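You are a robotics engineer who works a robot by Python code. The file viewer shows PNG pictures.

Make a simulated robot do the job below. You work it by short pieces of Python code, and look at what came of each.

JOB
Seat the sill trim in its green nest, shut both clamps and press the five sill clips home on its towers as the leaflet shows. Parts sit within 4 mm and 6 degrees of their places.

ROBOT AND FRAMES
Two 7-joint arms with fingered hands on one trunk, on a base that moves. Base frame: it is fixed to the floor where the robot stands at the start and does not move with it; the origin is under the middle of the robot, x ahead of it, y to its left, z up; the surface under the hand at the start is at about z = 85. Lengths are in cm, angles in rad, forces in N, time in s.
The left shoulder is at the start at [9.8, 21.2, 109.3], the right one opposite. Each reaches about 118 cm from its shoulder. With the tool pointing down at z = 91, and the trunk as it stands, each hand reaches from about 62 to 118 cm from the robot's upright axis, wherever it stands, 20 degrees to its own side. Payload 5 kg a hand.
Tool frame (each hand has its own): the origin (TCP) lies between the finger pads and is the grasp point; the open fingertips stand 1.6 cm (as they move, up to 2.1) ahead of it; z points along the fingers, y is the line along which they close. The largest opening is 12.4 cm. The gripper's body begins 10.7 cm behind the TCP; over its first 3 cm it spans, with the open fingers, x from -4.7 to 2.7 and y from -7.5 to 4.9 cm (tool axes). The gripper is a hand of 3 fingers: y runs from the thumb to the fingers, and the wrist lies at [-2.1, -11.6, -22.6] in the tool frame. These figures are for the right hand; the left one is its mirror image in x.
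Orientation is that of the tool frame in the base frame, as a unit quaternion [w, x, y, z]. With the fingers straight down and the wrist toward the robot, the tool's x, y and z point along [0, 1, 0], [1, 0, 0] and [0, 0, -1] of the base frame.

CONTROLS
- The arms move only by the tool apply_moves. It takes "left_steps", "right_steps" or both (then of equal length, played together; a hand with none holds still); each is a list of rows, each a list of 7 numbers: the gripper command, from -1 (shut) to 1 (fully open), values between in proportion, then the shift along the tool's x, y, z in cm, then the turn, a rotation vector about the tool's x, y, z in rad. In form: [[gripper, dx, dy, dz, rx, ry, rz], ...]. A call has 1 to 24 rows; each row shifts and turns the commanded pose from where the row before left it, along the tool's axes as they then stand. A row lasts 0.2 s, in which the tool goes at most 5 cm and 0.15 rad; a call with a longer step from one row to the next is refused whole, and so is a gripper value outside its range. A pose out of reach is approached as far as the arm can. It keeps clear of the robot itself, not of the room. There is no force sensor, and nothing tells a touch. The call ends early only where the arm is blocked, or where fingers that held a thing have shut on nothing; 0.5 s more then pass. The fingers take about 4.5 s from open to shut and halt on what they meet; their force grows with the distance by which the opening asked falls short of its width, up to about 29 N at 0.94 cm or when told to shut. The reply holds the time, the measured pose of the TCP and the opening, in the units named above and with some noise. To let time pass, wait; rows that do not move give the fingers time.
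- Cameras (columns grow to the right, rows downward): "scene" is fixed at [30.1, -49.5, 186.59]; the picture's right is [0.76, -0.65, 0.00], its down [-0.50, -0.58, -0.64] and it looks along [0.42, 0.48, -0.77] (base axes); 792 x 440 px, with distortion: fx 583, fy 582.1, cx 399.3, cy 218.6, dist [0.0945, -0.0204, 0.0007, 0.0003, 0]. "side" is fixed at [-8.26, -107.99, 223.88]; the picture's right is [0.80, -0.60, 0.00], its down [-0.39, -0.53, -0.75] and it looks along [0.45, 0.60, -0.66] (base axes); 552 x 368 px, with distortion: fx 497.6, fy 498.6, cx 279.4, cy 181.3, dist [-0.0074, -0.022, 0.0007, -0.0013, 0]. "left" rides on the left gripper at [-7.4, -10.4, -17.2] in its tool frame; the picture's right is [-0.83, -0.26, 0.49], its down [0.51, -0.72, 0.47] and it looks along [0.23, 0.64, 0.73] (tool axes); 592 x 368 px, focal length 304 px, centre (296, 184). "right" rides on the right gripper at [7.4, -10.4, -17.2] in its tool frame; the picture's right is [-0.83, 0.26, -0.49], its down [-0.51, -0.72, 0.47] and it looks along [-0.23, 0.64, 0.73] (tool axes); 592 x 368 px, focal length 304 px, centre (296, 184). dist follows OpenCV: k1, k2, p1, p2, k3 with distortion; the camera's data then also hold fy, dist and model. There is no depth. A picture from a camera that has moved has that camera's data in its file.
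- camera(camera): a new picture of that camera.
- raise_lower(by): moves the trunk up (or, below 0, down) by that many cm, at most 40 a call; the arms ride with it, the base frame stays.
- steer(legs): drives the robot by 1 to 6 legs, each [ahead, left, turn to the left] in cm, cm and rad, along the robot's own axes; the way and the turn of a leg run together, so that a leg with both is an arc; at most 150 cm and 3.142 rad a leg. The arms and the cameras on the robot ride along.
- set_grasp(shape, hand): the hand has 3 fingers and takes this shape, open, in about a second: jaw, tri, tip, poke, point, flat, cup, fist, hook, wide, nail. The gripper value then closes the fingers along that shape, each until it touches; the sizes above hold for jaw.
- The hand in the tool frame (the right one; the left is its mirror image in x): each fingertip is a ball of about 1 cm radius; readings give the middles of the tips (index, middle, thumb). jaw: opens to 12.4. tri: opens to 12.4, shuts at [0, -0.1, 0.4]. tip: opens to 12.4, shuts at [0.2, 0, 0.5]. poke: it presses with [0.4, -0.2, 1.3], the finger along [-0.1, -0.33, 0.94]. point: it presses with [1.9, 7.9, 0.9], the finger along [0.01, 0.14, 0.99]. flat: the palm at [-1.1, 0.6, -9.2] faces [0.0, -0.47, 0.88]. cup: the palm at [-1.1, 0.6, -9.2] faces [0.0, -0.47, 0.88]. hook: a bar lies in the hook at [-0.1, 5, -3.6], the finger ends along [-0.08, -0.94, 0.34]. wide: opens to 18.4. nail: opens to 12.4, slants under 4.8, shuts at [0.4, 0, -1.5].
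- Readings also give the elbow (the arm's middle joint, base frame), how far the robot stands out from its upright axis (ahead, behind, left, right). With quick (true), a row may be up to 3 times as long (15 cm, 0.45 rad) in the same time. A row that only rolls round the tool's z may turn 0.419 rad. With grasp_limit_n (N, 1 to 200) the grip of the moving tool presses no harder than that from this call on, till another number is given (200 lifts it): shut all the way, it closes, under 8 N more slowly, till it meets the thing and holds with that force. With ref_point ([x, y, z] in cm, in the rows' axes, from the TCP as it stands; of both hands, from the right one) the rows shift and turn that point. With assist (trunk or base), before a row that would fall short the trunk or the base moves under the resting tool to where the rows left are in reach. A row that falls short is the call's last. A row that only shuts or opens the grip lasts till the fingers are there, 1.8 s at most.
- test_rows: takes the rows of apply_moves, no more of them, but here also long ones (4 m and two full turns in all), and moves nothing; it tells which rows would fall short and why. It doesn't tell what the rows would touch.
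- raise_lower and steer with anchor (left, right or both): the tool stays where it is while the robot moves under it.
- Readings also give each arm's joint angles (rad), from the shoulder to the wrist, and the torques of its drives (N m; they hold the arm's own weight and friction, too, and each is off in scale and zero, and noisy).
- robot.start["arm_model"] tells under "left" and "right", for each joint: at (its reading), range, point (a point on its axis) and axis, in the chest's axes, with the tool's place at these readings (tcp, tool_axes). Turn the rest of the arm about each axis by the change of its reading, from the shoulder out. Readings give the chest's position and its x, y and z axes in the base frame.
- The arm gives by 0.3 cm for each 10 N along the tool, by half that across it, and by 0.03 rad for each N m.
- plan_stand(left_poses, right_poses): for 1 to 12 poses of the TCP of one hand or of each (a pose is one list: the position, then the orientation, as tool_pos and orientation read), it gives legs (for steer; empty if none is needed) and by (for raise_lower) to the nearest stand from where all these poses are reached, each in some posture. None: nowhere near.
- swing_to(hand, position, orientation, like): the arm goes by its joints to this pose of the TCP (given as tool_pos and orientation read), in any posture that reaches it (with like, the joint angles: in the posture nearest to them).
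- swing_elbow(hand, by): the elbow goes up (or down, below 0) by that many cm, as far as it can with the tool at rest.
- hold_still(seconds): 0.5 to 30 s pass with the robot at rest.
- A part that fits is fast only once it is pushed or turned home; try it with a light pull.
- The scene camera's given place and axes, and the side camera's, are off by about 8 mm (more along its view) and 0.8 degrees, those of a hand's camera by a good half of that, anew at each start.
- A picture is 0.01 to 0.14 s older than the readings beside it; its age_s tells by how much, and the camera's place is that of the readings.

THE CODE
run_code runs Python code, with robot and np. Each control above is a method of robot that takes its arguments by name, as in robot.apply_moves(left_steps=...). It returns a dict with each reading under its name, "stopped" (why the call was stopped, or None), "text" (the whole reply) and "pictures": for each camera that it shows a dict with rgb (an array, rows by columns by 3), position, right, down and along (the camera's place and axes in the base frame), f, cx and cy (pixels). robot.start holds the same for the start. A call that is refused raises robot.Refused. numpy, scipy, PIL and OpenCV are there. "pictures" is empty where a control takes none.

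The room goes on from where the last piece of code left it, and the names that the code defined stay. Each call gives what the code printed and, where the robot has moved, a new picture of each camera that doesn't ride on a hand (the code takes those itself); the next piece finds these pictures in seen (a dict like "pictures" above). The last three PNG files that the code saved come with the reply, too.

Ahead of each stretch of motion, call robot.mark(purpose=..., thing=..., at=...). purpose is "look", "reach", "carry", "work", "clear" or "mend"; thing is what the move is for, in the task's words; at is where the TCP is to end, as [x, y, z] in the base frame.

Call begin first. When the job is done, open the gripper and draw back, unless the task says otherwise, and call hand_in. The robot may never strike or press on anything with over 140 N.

Request:
begin()

```text
The code runs in /workdir/runs/start0.
time_s: 0.0
left_tool_pos: [52.85, 50.79, 109.18]
left_orientation: [0.0, 0.707, 0.707, -0.001]
left_finger_gap: 12.36
left_shape: jaw
left_fingertips: [[-0.91, 7.07, 0.39], [1.54, 7.09, 0.43], [-0.06, -7.19, 0.17]]
left_joint angles: [0.592, 1.375, 0.761, 2.154, 1.482, -1.714, 0.449]
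left_joint torques: [12.86, 38.97, 15.18, -1.14, -0.32, 1.3, -0.03]
left_elbow: [12.04, 68.68, 102.3]
right_tool_pos: [81.1, -16.12, 114.32]
right_orientation: [-0.001, 0.707, 0.707, 0.0]
right_finger_gap: 12.36
right_shape: jaw
right_fingertips: [[0.91, 7.03, 0.35], [-1.61, 7.19, 0.5], [0.08, -7.21, 0.12]]
right_joint angles: [1.995, 0.49, -0.614, 1.707, 0.833, -2.011, 0.677]
right_joint torques: [39.42, 4.63, 12.09, 2.85, -0.63, 1.71, -0.04]
right_elbow: [52.83, -41.81, 103.41]
trunk travel left (down, up): [-28.2, 28.2]
robot x, y, heading: [-0.01, -0.25, -0.002]
stands out: [90.7, 29.6, 76.9, 51.3]
chest position: [8.11, 0.02, 110.46]
chest axes: [[0.8106, 0.0, -0.5855], [0.0, 1.0, 0.0], [0.5855, 0.0, 0.8106]]
at 0 s; pictures: scene, side
```

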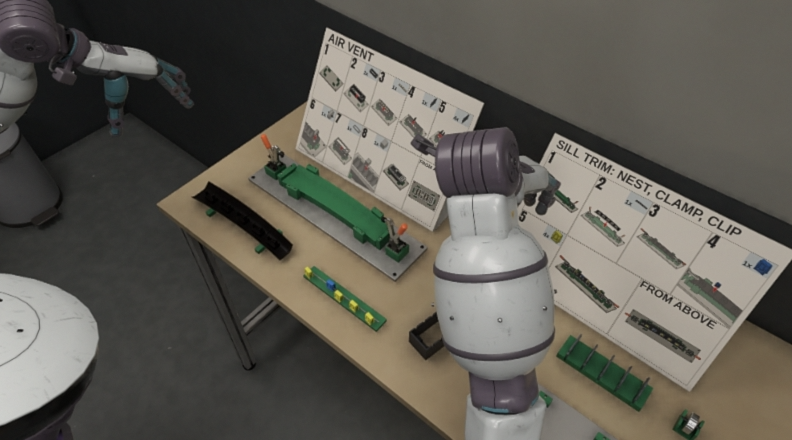

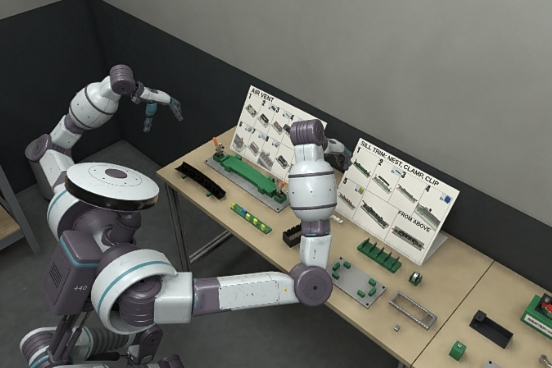

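```python
from PIL import Image
import cv2, json
print(robot.start.keys())
print(robot.start['arm_model'])
P={}
for c in ['scene','side','left','right']:
    r=robot.camera(camera=c)
    P[c]=r['pictures'][c]
    print(c,{k:v for k,v in P[c].items() if k!='rgb'})
def save(p,name,box=None,s=3):
    im=p['rgb'] if isinstance(p,dict) else p
    if box: im=im[box[1]:box[3],box[0]:box[2]]
    im=cv2.resize(np.ascontiguousarray(im),None,fx=s,fy=s,interpolation=cv2.INTER_CUBIC)
    Image.fromarray(im).save(name)
save(P['right'],'r.png',s=2.5);save(P['left'],'l.png',s=2.5);save(P['scene'],'s.png',(500,120,792,400),5)
```

```text
dict_keys(['stopped', 'text', 'time_s', 'left_tool_pos', 'left_orientation', 'left_finger_gap', 'left_shape', 'left_fingertips', 'left_joint angles', 'left_joint torques', 'left_elbow', 'right_tool_pos', 'right_orientation', 'right_finger_gap', 'right_shape', 'right_fingertips', 'right_joint angles', 'right_joint torques', 'right_elbow', 'trunk travel left (down, up)', 'robot x, y, heading', 'stands out', 'chest position', 'chest axes', 'pictures', 'arm_model'])
{'left': {'at': [0.59097, 1.3748, 0.76096, 2.15461, 1.48213, -1.71339, 0.44785], 'range': [[-1.15192, 2.96706], [-0.40143, 2.56563], [-2.56563, 2.56563], [0.03491, 2.51327], [-2.86234, 2.86234], [-2.00713, 2.00713], [-3.00197, 3.00197]], 'point': [[2.0, 12.79, 0.0], [2.0, 21.17, 0.0], [3.56, 35.25, -2.32], [8.0, 68.58, -4.27], [10.57, 65.73, 9.8], [14.4, 52.86, 36.66], [19.65, 52.86, 35.03]], 'axis': [[0.0, -1.0, 0.0], [0.8304, 0.0, 0.5572], [-0.1085, -0.9809, 0.1617], [0.9684, -0.141, -0.2056], [-0.1275, 0.4286, -0.8945], [-0.1277, -0.9014, -0.4137], [-0.9555, 0.0, 0.295]], 'slides': [False, False, False, False, False, False, False], 'tcp': [36.99, 50.72, 25.15], 'tool_axes': [[0.0, 1.0, 0.0],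 [0.8106, 0.0, 0.5855], [0.5855, 0.0, -0.8106]]}, 'right': {'at': [1.99456, 0.48956, -0.61366, 1.70693, 0.83252, -2.0101, 0.67789], 'range': [[-1.15192, 2.96706], [-0.40143, 2.56563], [-2.56563, 2.56563], [0.03491, 2.51327], [-2.86234, 2.86234], [-2.00713, 2.00713], [-3.00197, 3.00197]], 'point': [[2.0, -12.8, 0.0], [2.0, -21.17, 0.0], [13.54, -27.92, 5.21], [40.16, -41.85, 20.44], [40.19, -35.25, 33.44], [34.25, -18.22, 57.45], [39.51, -18.22, 55.82]], 'axis': [[0.0, -1.0, 0.0], [0.4113, 0.0, -0.9115], [0.8044, -0.4703, 0.363], [-0.5873, -0.7215, 0.3668], [-0.1977, 0.5673, 0.7994], [0.1852, -0.7792, 0.5988], [0.9553, -0.0001, -0.2956]], 'slides': [False, False, False, False, False, False, False], 'tcp': [56.84, -16.09, 45.94], 'tool_axes': [[0.0003, 1.0, 0.0004], [0.811, -0.0004, 0.585], [0.585, 0.0002, -0.811]]}}
scene {'position': array([ 30.1 , -49.5 , 186.59]), 'right': array([ 0.7569, -0.6535,  0.    ]), 'down': array([-0.5028, -0.5824, -0.6387]), 'along': array([ 0.4174,  0.4834, -0.7695]), 'f': 583.0, 'cx': 399.3, 'cy': 218.6, 'fy': 582.1, 'dist': array([ 0.0945, -0.0204,  0.0007,  0.0003,  0.    ]), 'model': 'radial', 'age_s': 0.092}
side {'position': array([  -8.26, -107.99,  223.88]), 'right': array([ 0.8024, -0.5967,  0.    ]), 'down': array([-0.3939, -0.5297, -0.7512]), 'along': array([ 0.4483,  0.6028, -0.6601]), 'f': 497.6, 'cx': 279.4, 'cy': 181.3, 'fy': 498.6, 'dist': array([-0.0074, -0.022 ,  0.0007, -0.0013,  0.    ]), 'model': 'radial', 'age_s': 0.071}
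left {'position': array([ 42.32,  43.28, 126.36]), 'right': array([-0.262 , -0.8299, -0.4925]), 'down': array([-0.7213,  0.5075, -0.4715]), 'along': array([ 0.6413,  0.2316, -0.7315]), 'f': 304.4, 'cx': 296.0, 'cy': 184.0, 'age_s': 0.035}
right {'position': array([ 70.67,  -8.63, 131.45]), 'right': array([ 0.2625, -0.8309,  0.4906]), 'down': array([-0.7226, -0.5062, -0.4707]), 'along': array([ 0.6395, -0.2309, -0.7333]), 'f': 304.4, 'cx': 296.0, 'cy': 184.0, 'age_s': 0.049}
at 0 s; pictures: r.png, l.png, s.png
```

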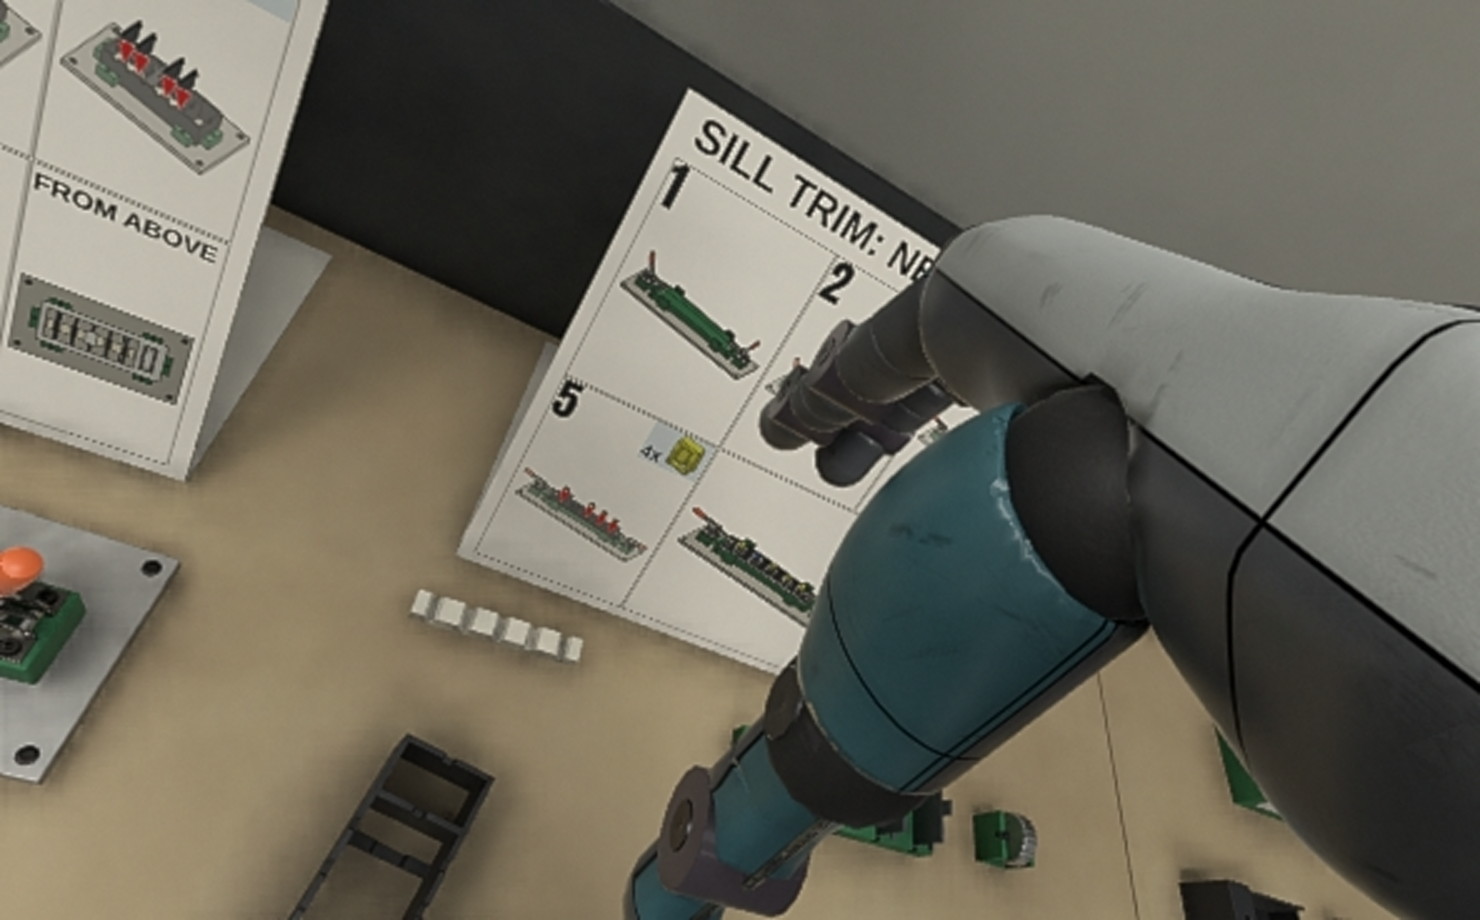

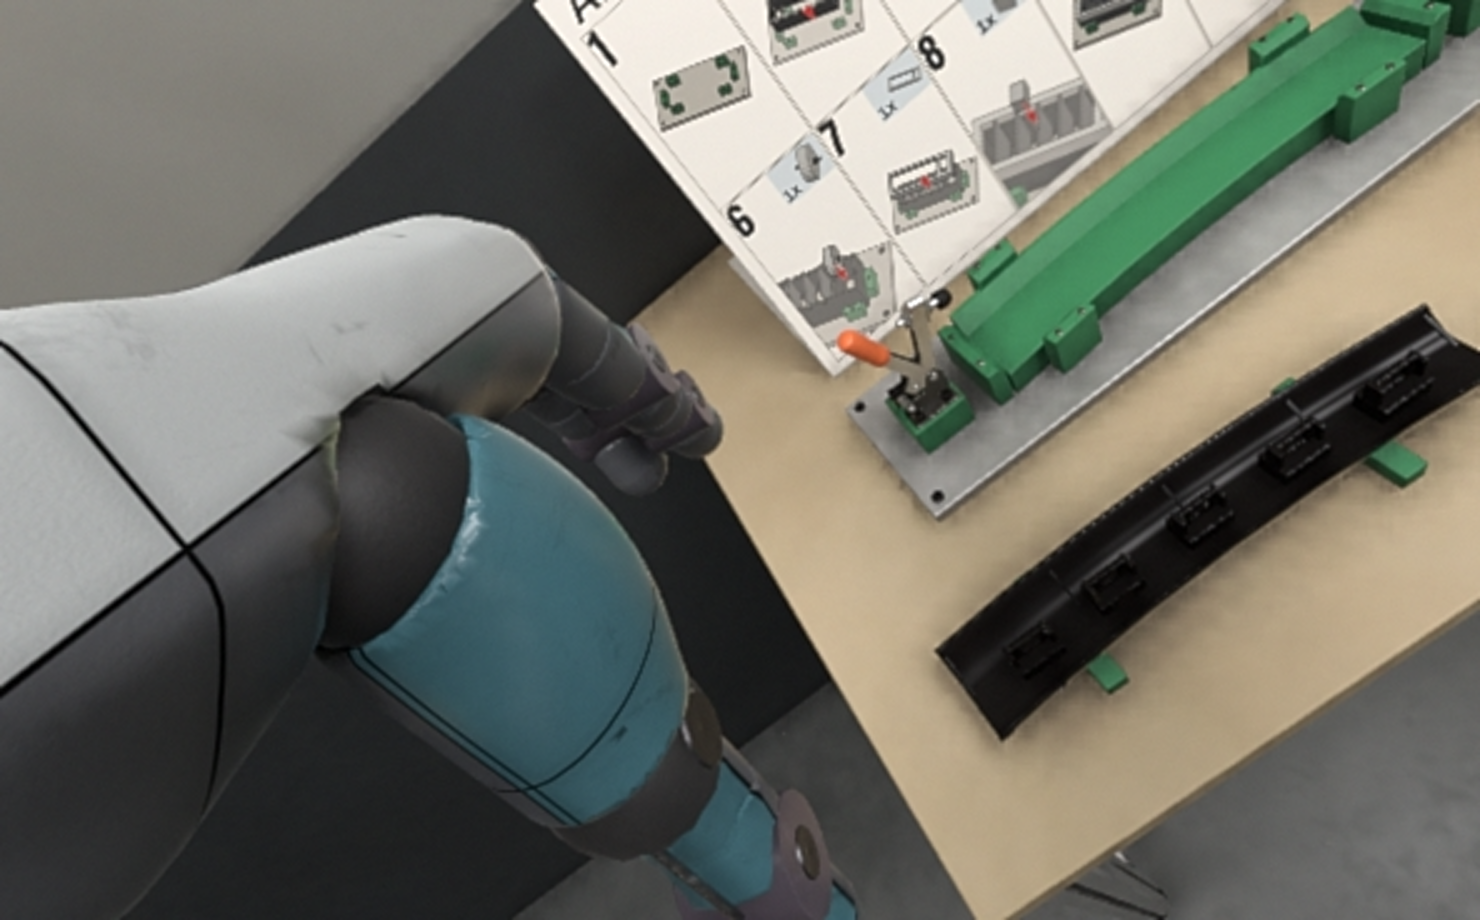

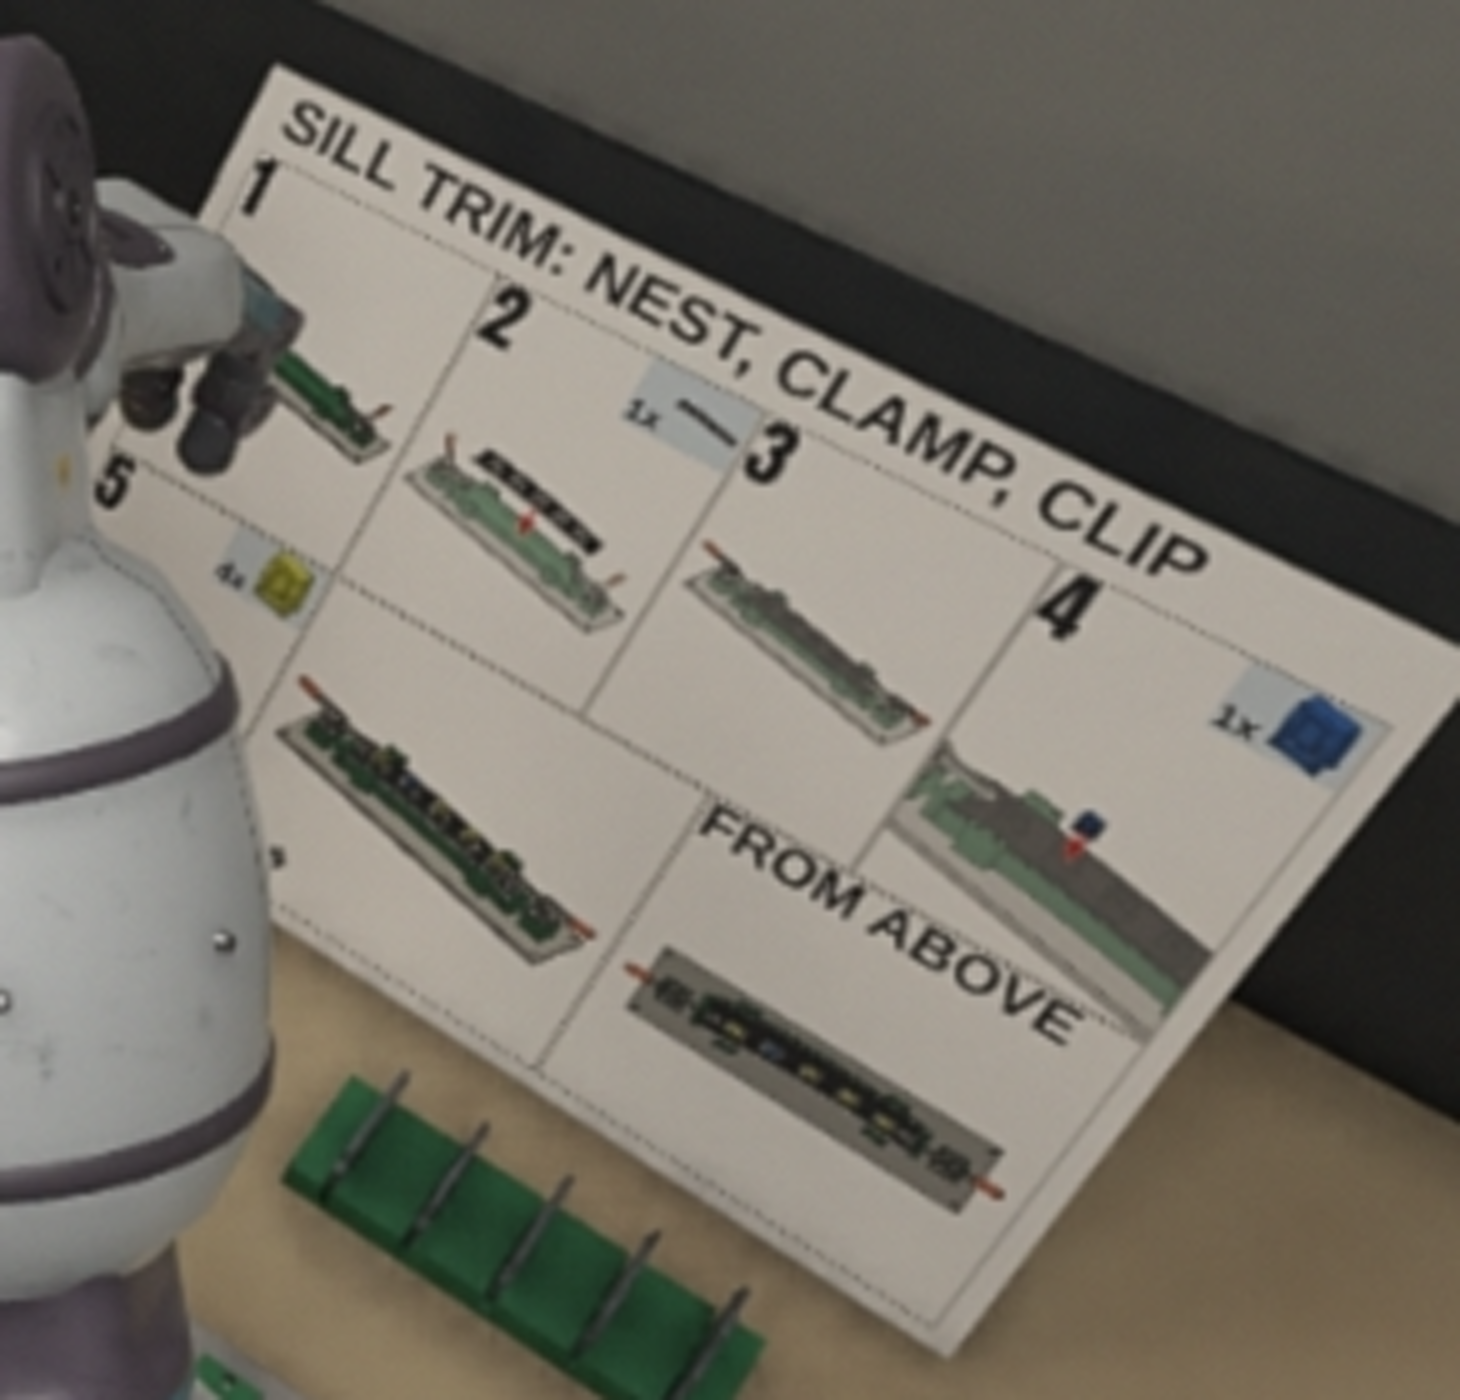

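```python
def snap(c,n=6):
    ps=[robot.camera(camera=c)['pictures'][c] for i in range(n)]
    p=dict(ps[-1]); p['f32']=np.mean([q['rgb'].astype(np.float32) for q in ps],0); p['rgb']=p['f32'].round().astype(np.uint8)
    for k in ['position','right','down','along']: p[k]=np.mean([q[k] for q in ps],0)
    return p
def save(p,name,box=None,s=3,g=1.0,gain=1.0,grid=0,pts=None):
    im=(p.get('f32',p['rgb']) if isinstance(p,dict) else p).astype(np.float32)
    if box is None: box=(0,0,im.shape[1],im.shape[0])
    im=im[box[1]:box[3],box[0]:box[2]]
    im=cv2.resize(np.ascontiguousarray(im),None,fx=s,fy=s,interpolation=cv2.INTER_CUBIC)
    im=(np.clip(np.clip(im/255*gain,0,1)**g,0,1)*255).astype(np.uint8)
    im=np.ascontiguousarray(im)
    if grid:
        for u in range((box[0]//grid+1)*grid,box[2],grid):
            x=int((u-box[0]+.5)*s); cv2.line(im,(x,0),(x,10),(255,0,0),1); cv2.putText(im,str(u),(x-12,22),0,0.4,(255,0,0),1)
        for v in range((box[1]//grid+1)*grid,box[3],grid):
            y=int((v-box[1]+.5)*s); cv2.line(im,(0,y),(10,y),(255,0,0),1); cv2.putText(im,str(v),(12,y+4),0,0.4,(255,0,0),1)
    if pts is not None:
        for (u,v) in pts:
            cv2.circle(im,(int((u-box[0]+.5)*s),int((v-box[1]+.5)*s)),2,(255,0,255),-1)
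    Image.fromarray(im).save(name)
import time
t=time.time()
P0={c:snap(c,8) for c in ['scene','side','left','right']}
print(time.time()-t, robot.camera(camera='left')['time_s'] if 'time_s' in robot.camera(camera='left') else None)
save(P0['scene'],'s.png',(180,120,440,340),6,g=0.6,grid=20)
save(P0['left'],'l.png',(360,110,592,310),6,g=0.5,grid=20)
save(P0['left'],'l2.png',(325,0,592,215),6,g=0.9,grid=20)
```

```text
6.781613111495972 None
at 0 s; pictures: s.png, l.png, l2.png
```

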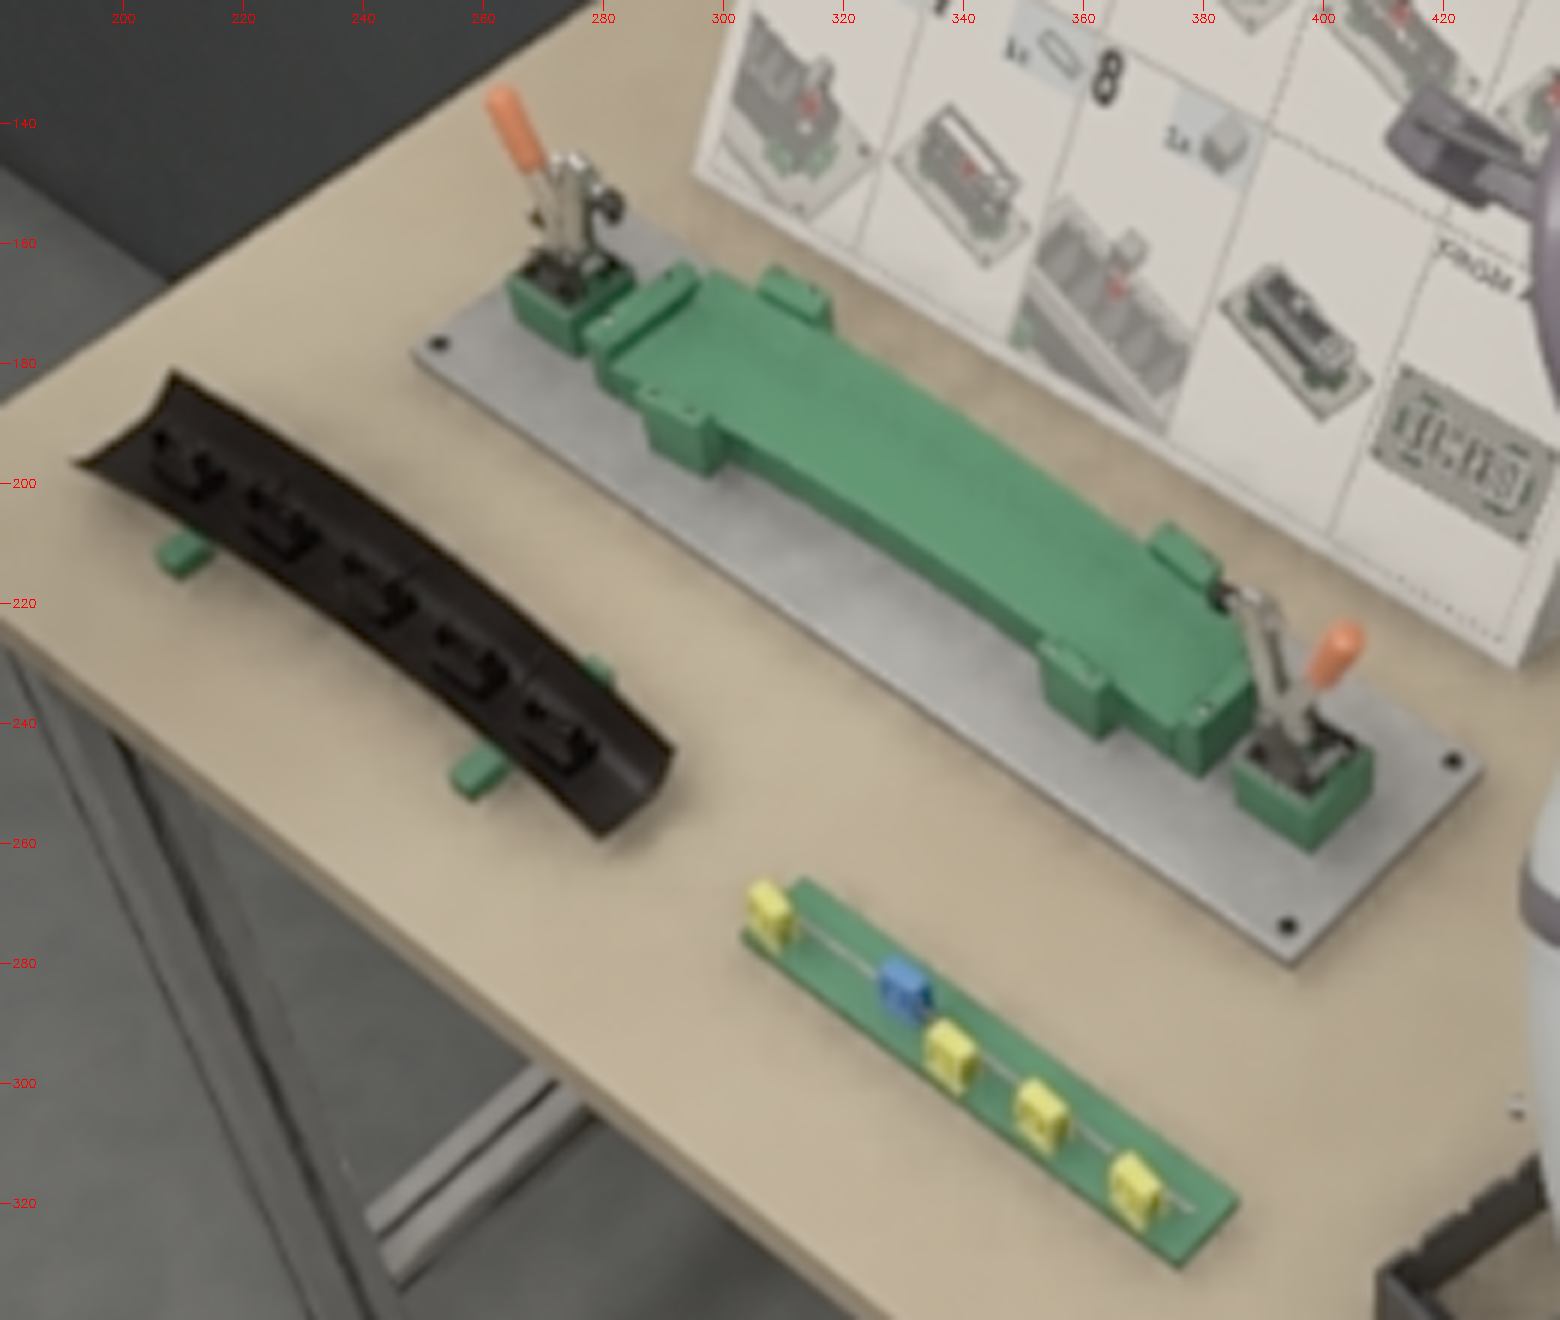

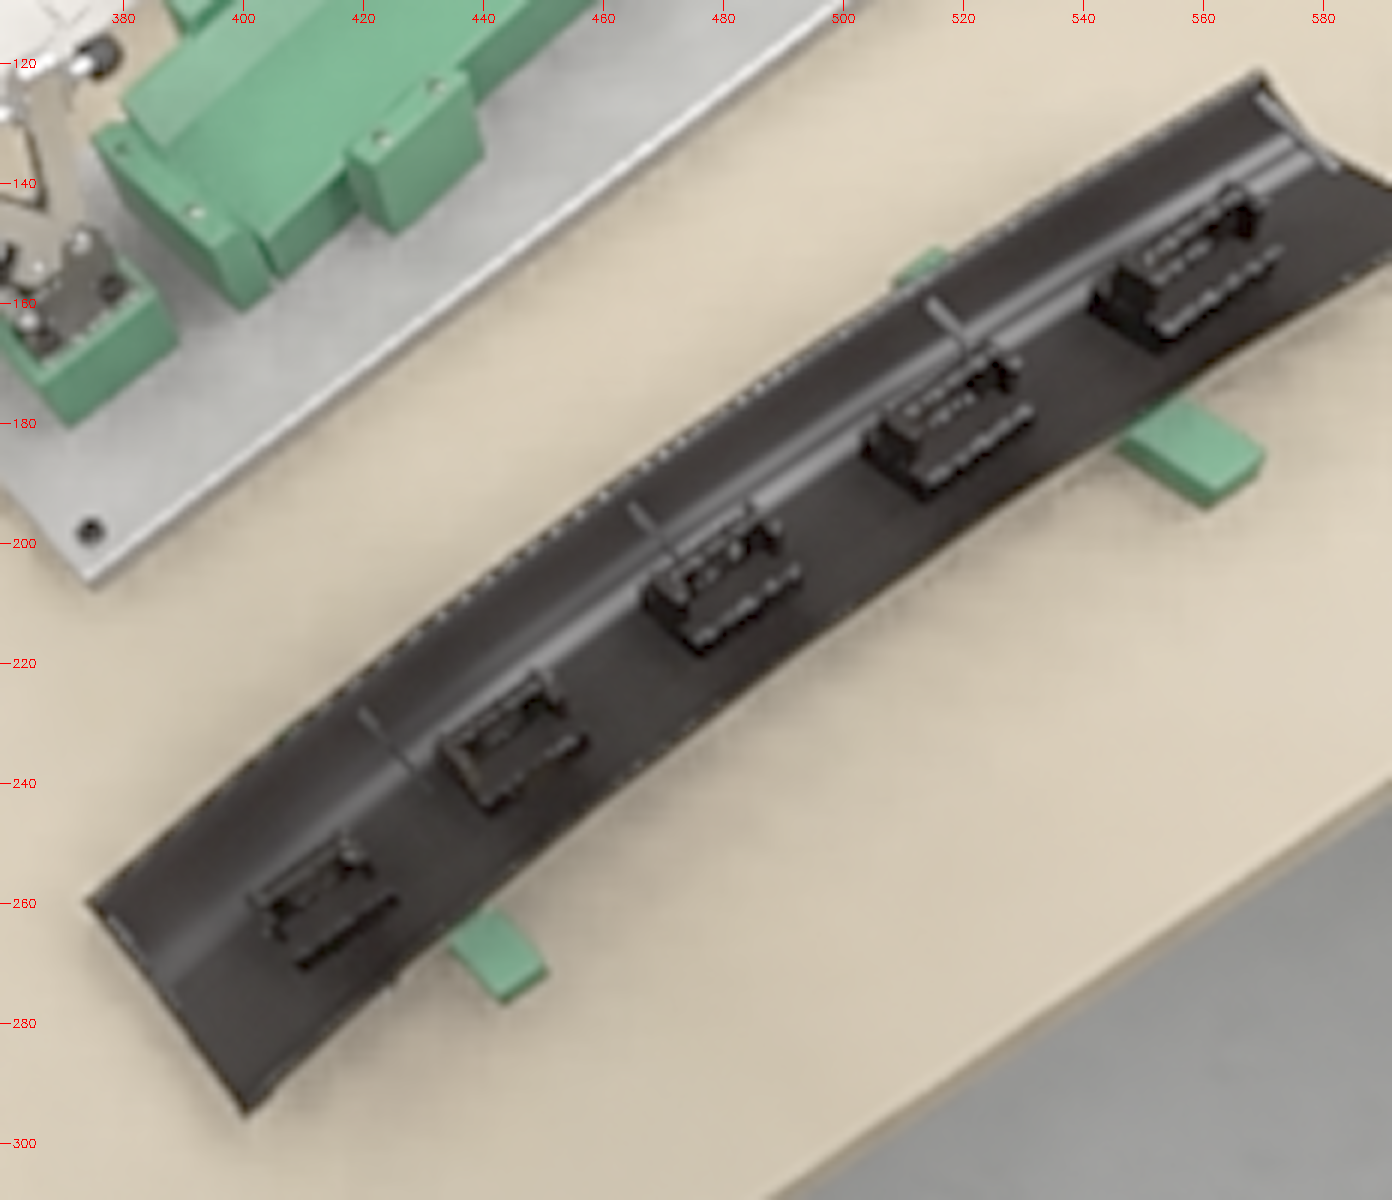

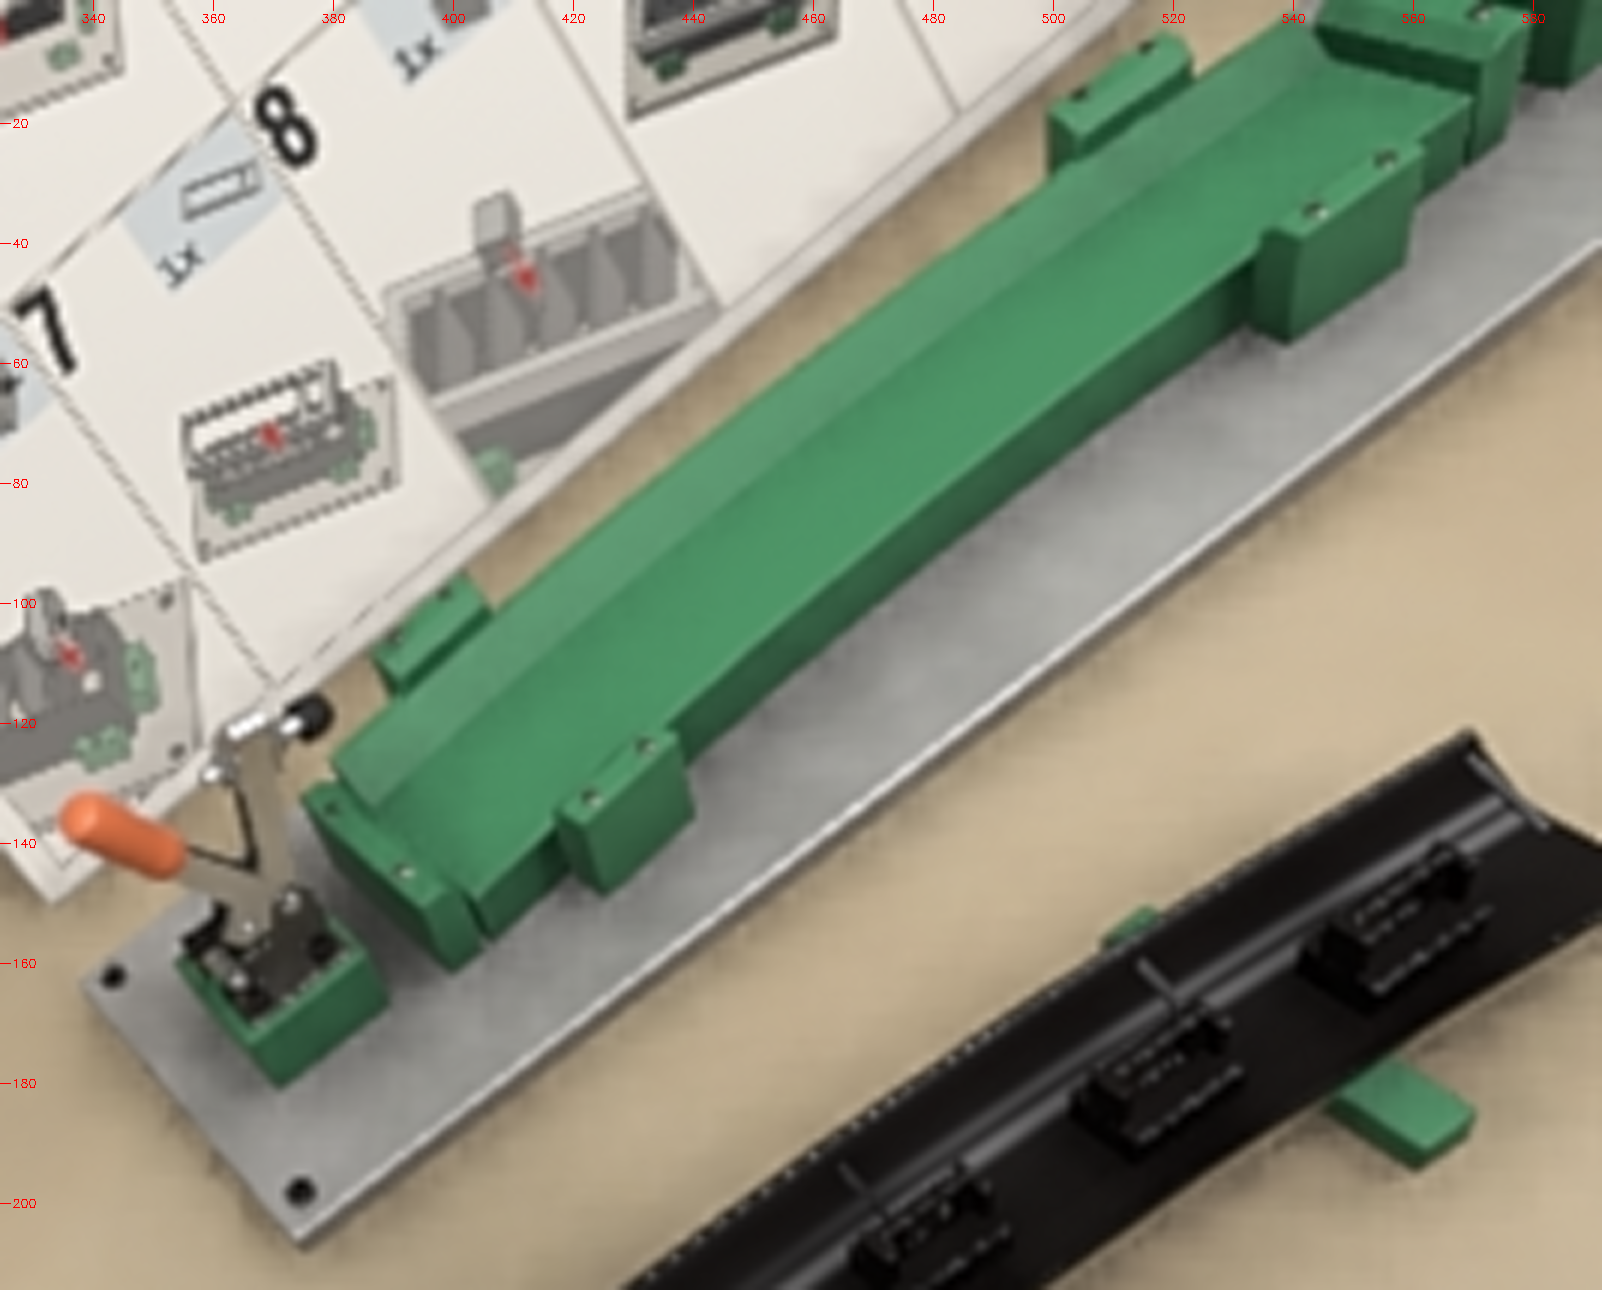

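```python
save(P0['side'],'s.png',(165,125,315,245),10,g=0.7,grid=10)
save(P0['right'],'l.png',(0,180,140,330),8,g=0.8,grid=10)
save(P0['scene'],'l2.png',(295,255,395,340),15,g=1,grid=10)
```

```text
at 0 s; pictures: s.png, l.png, l2.png
```

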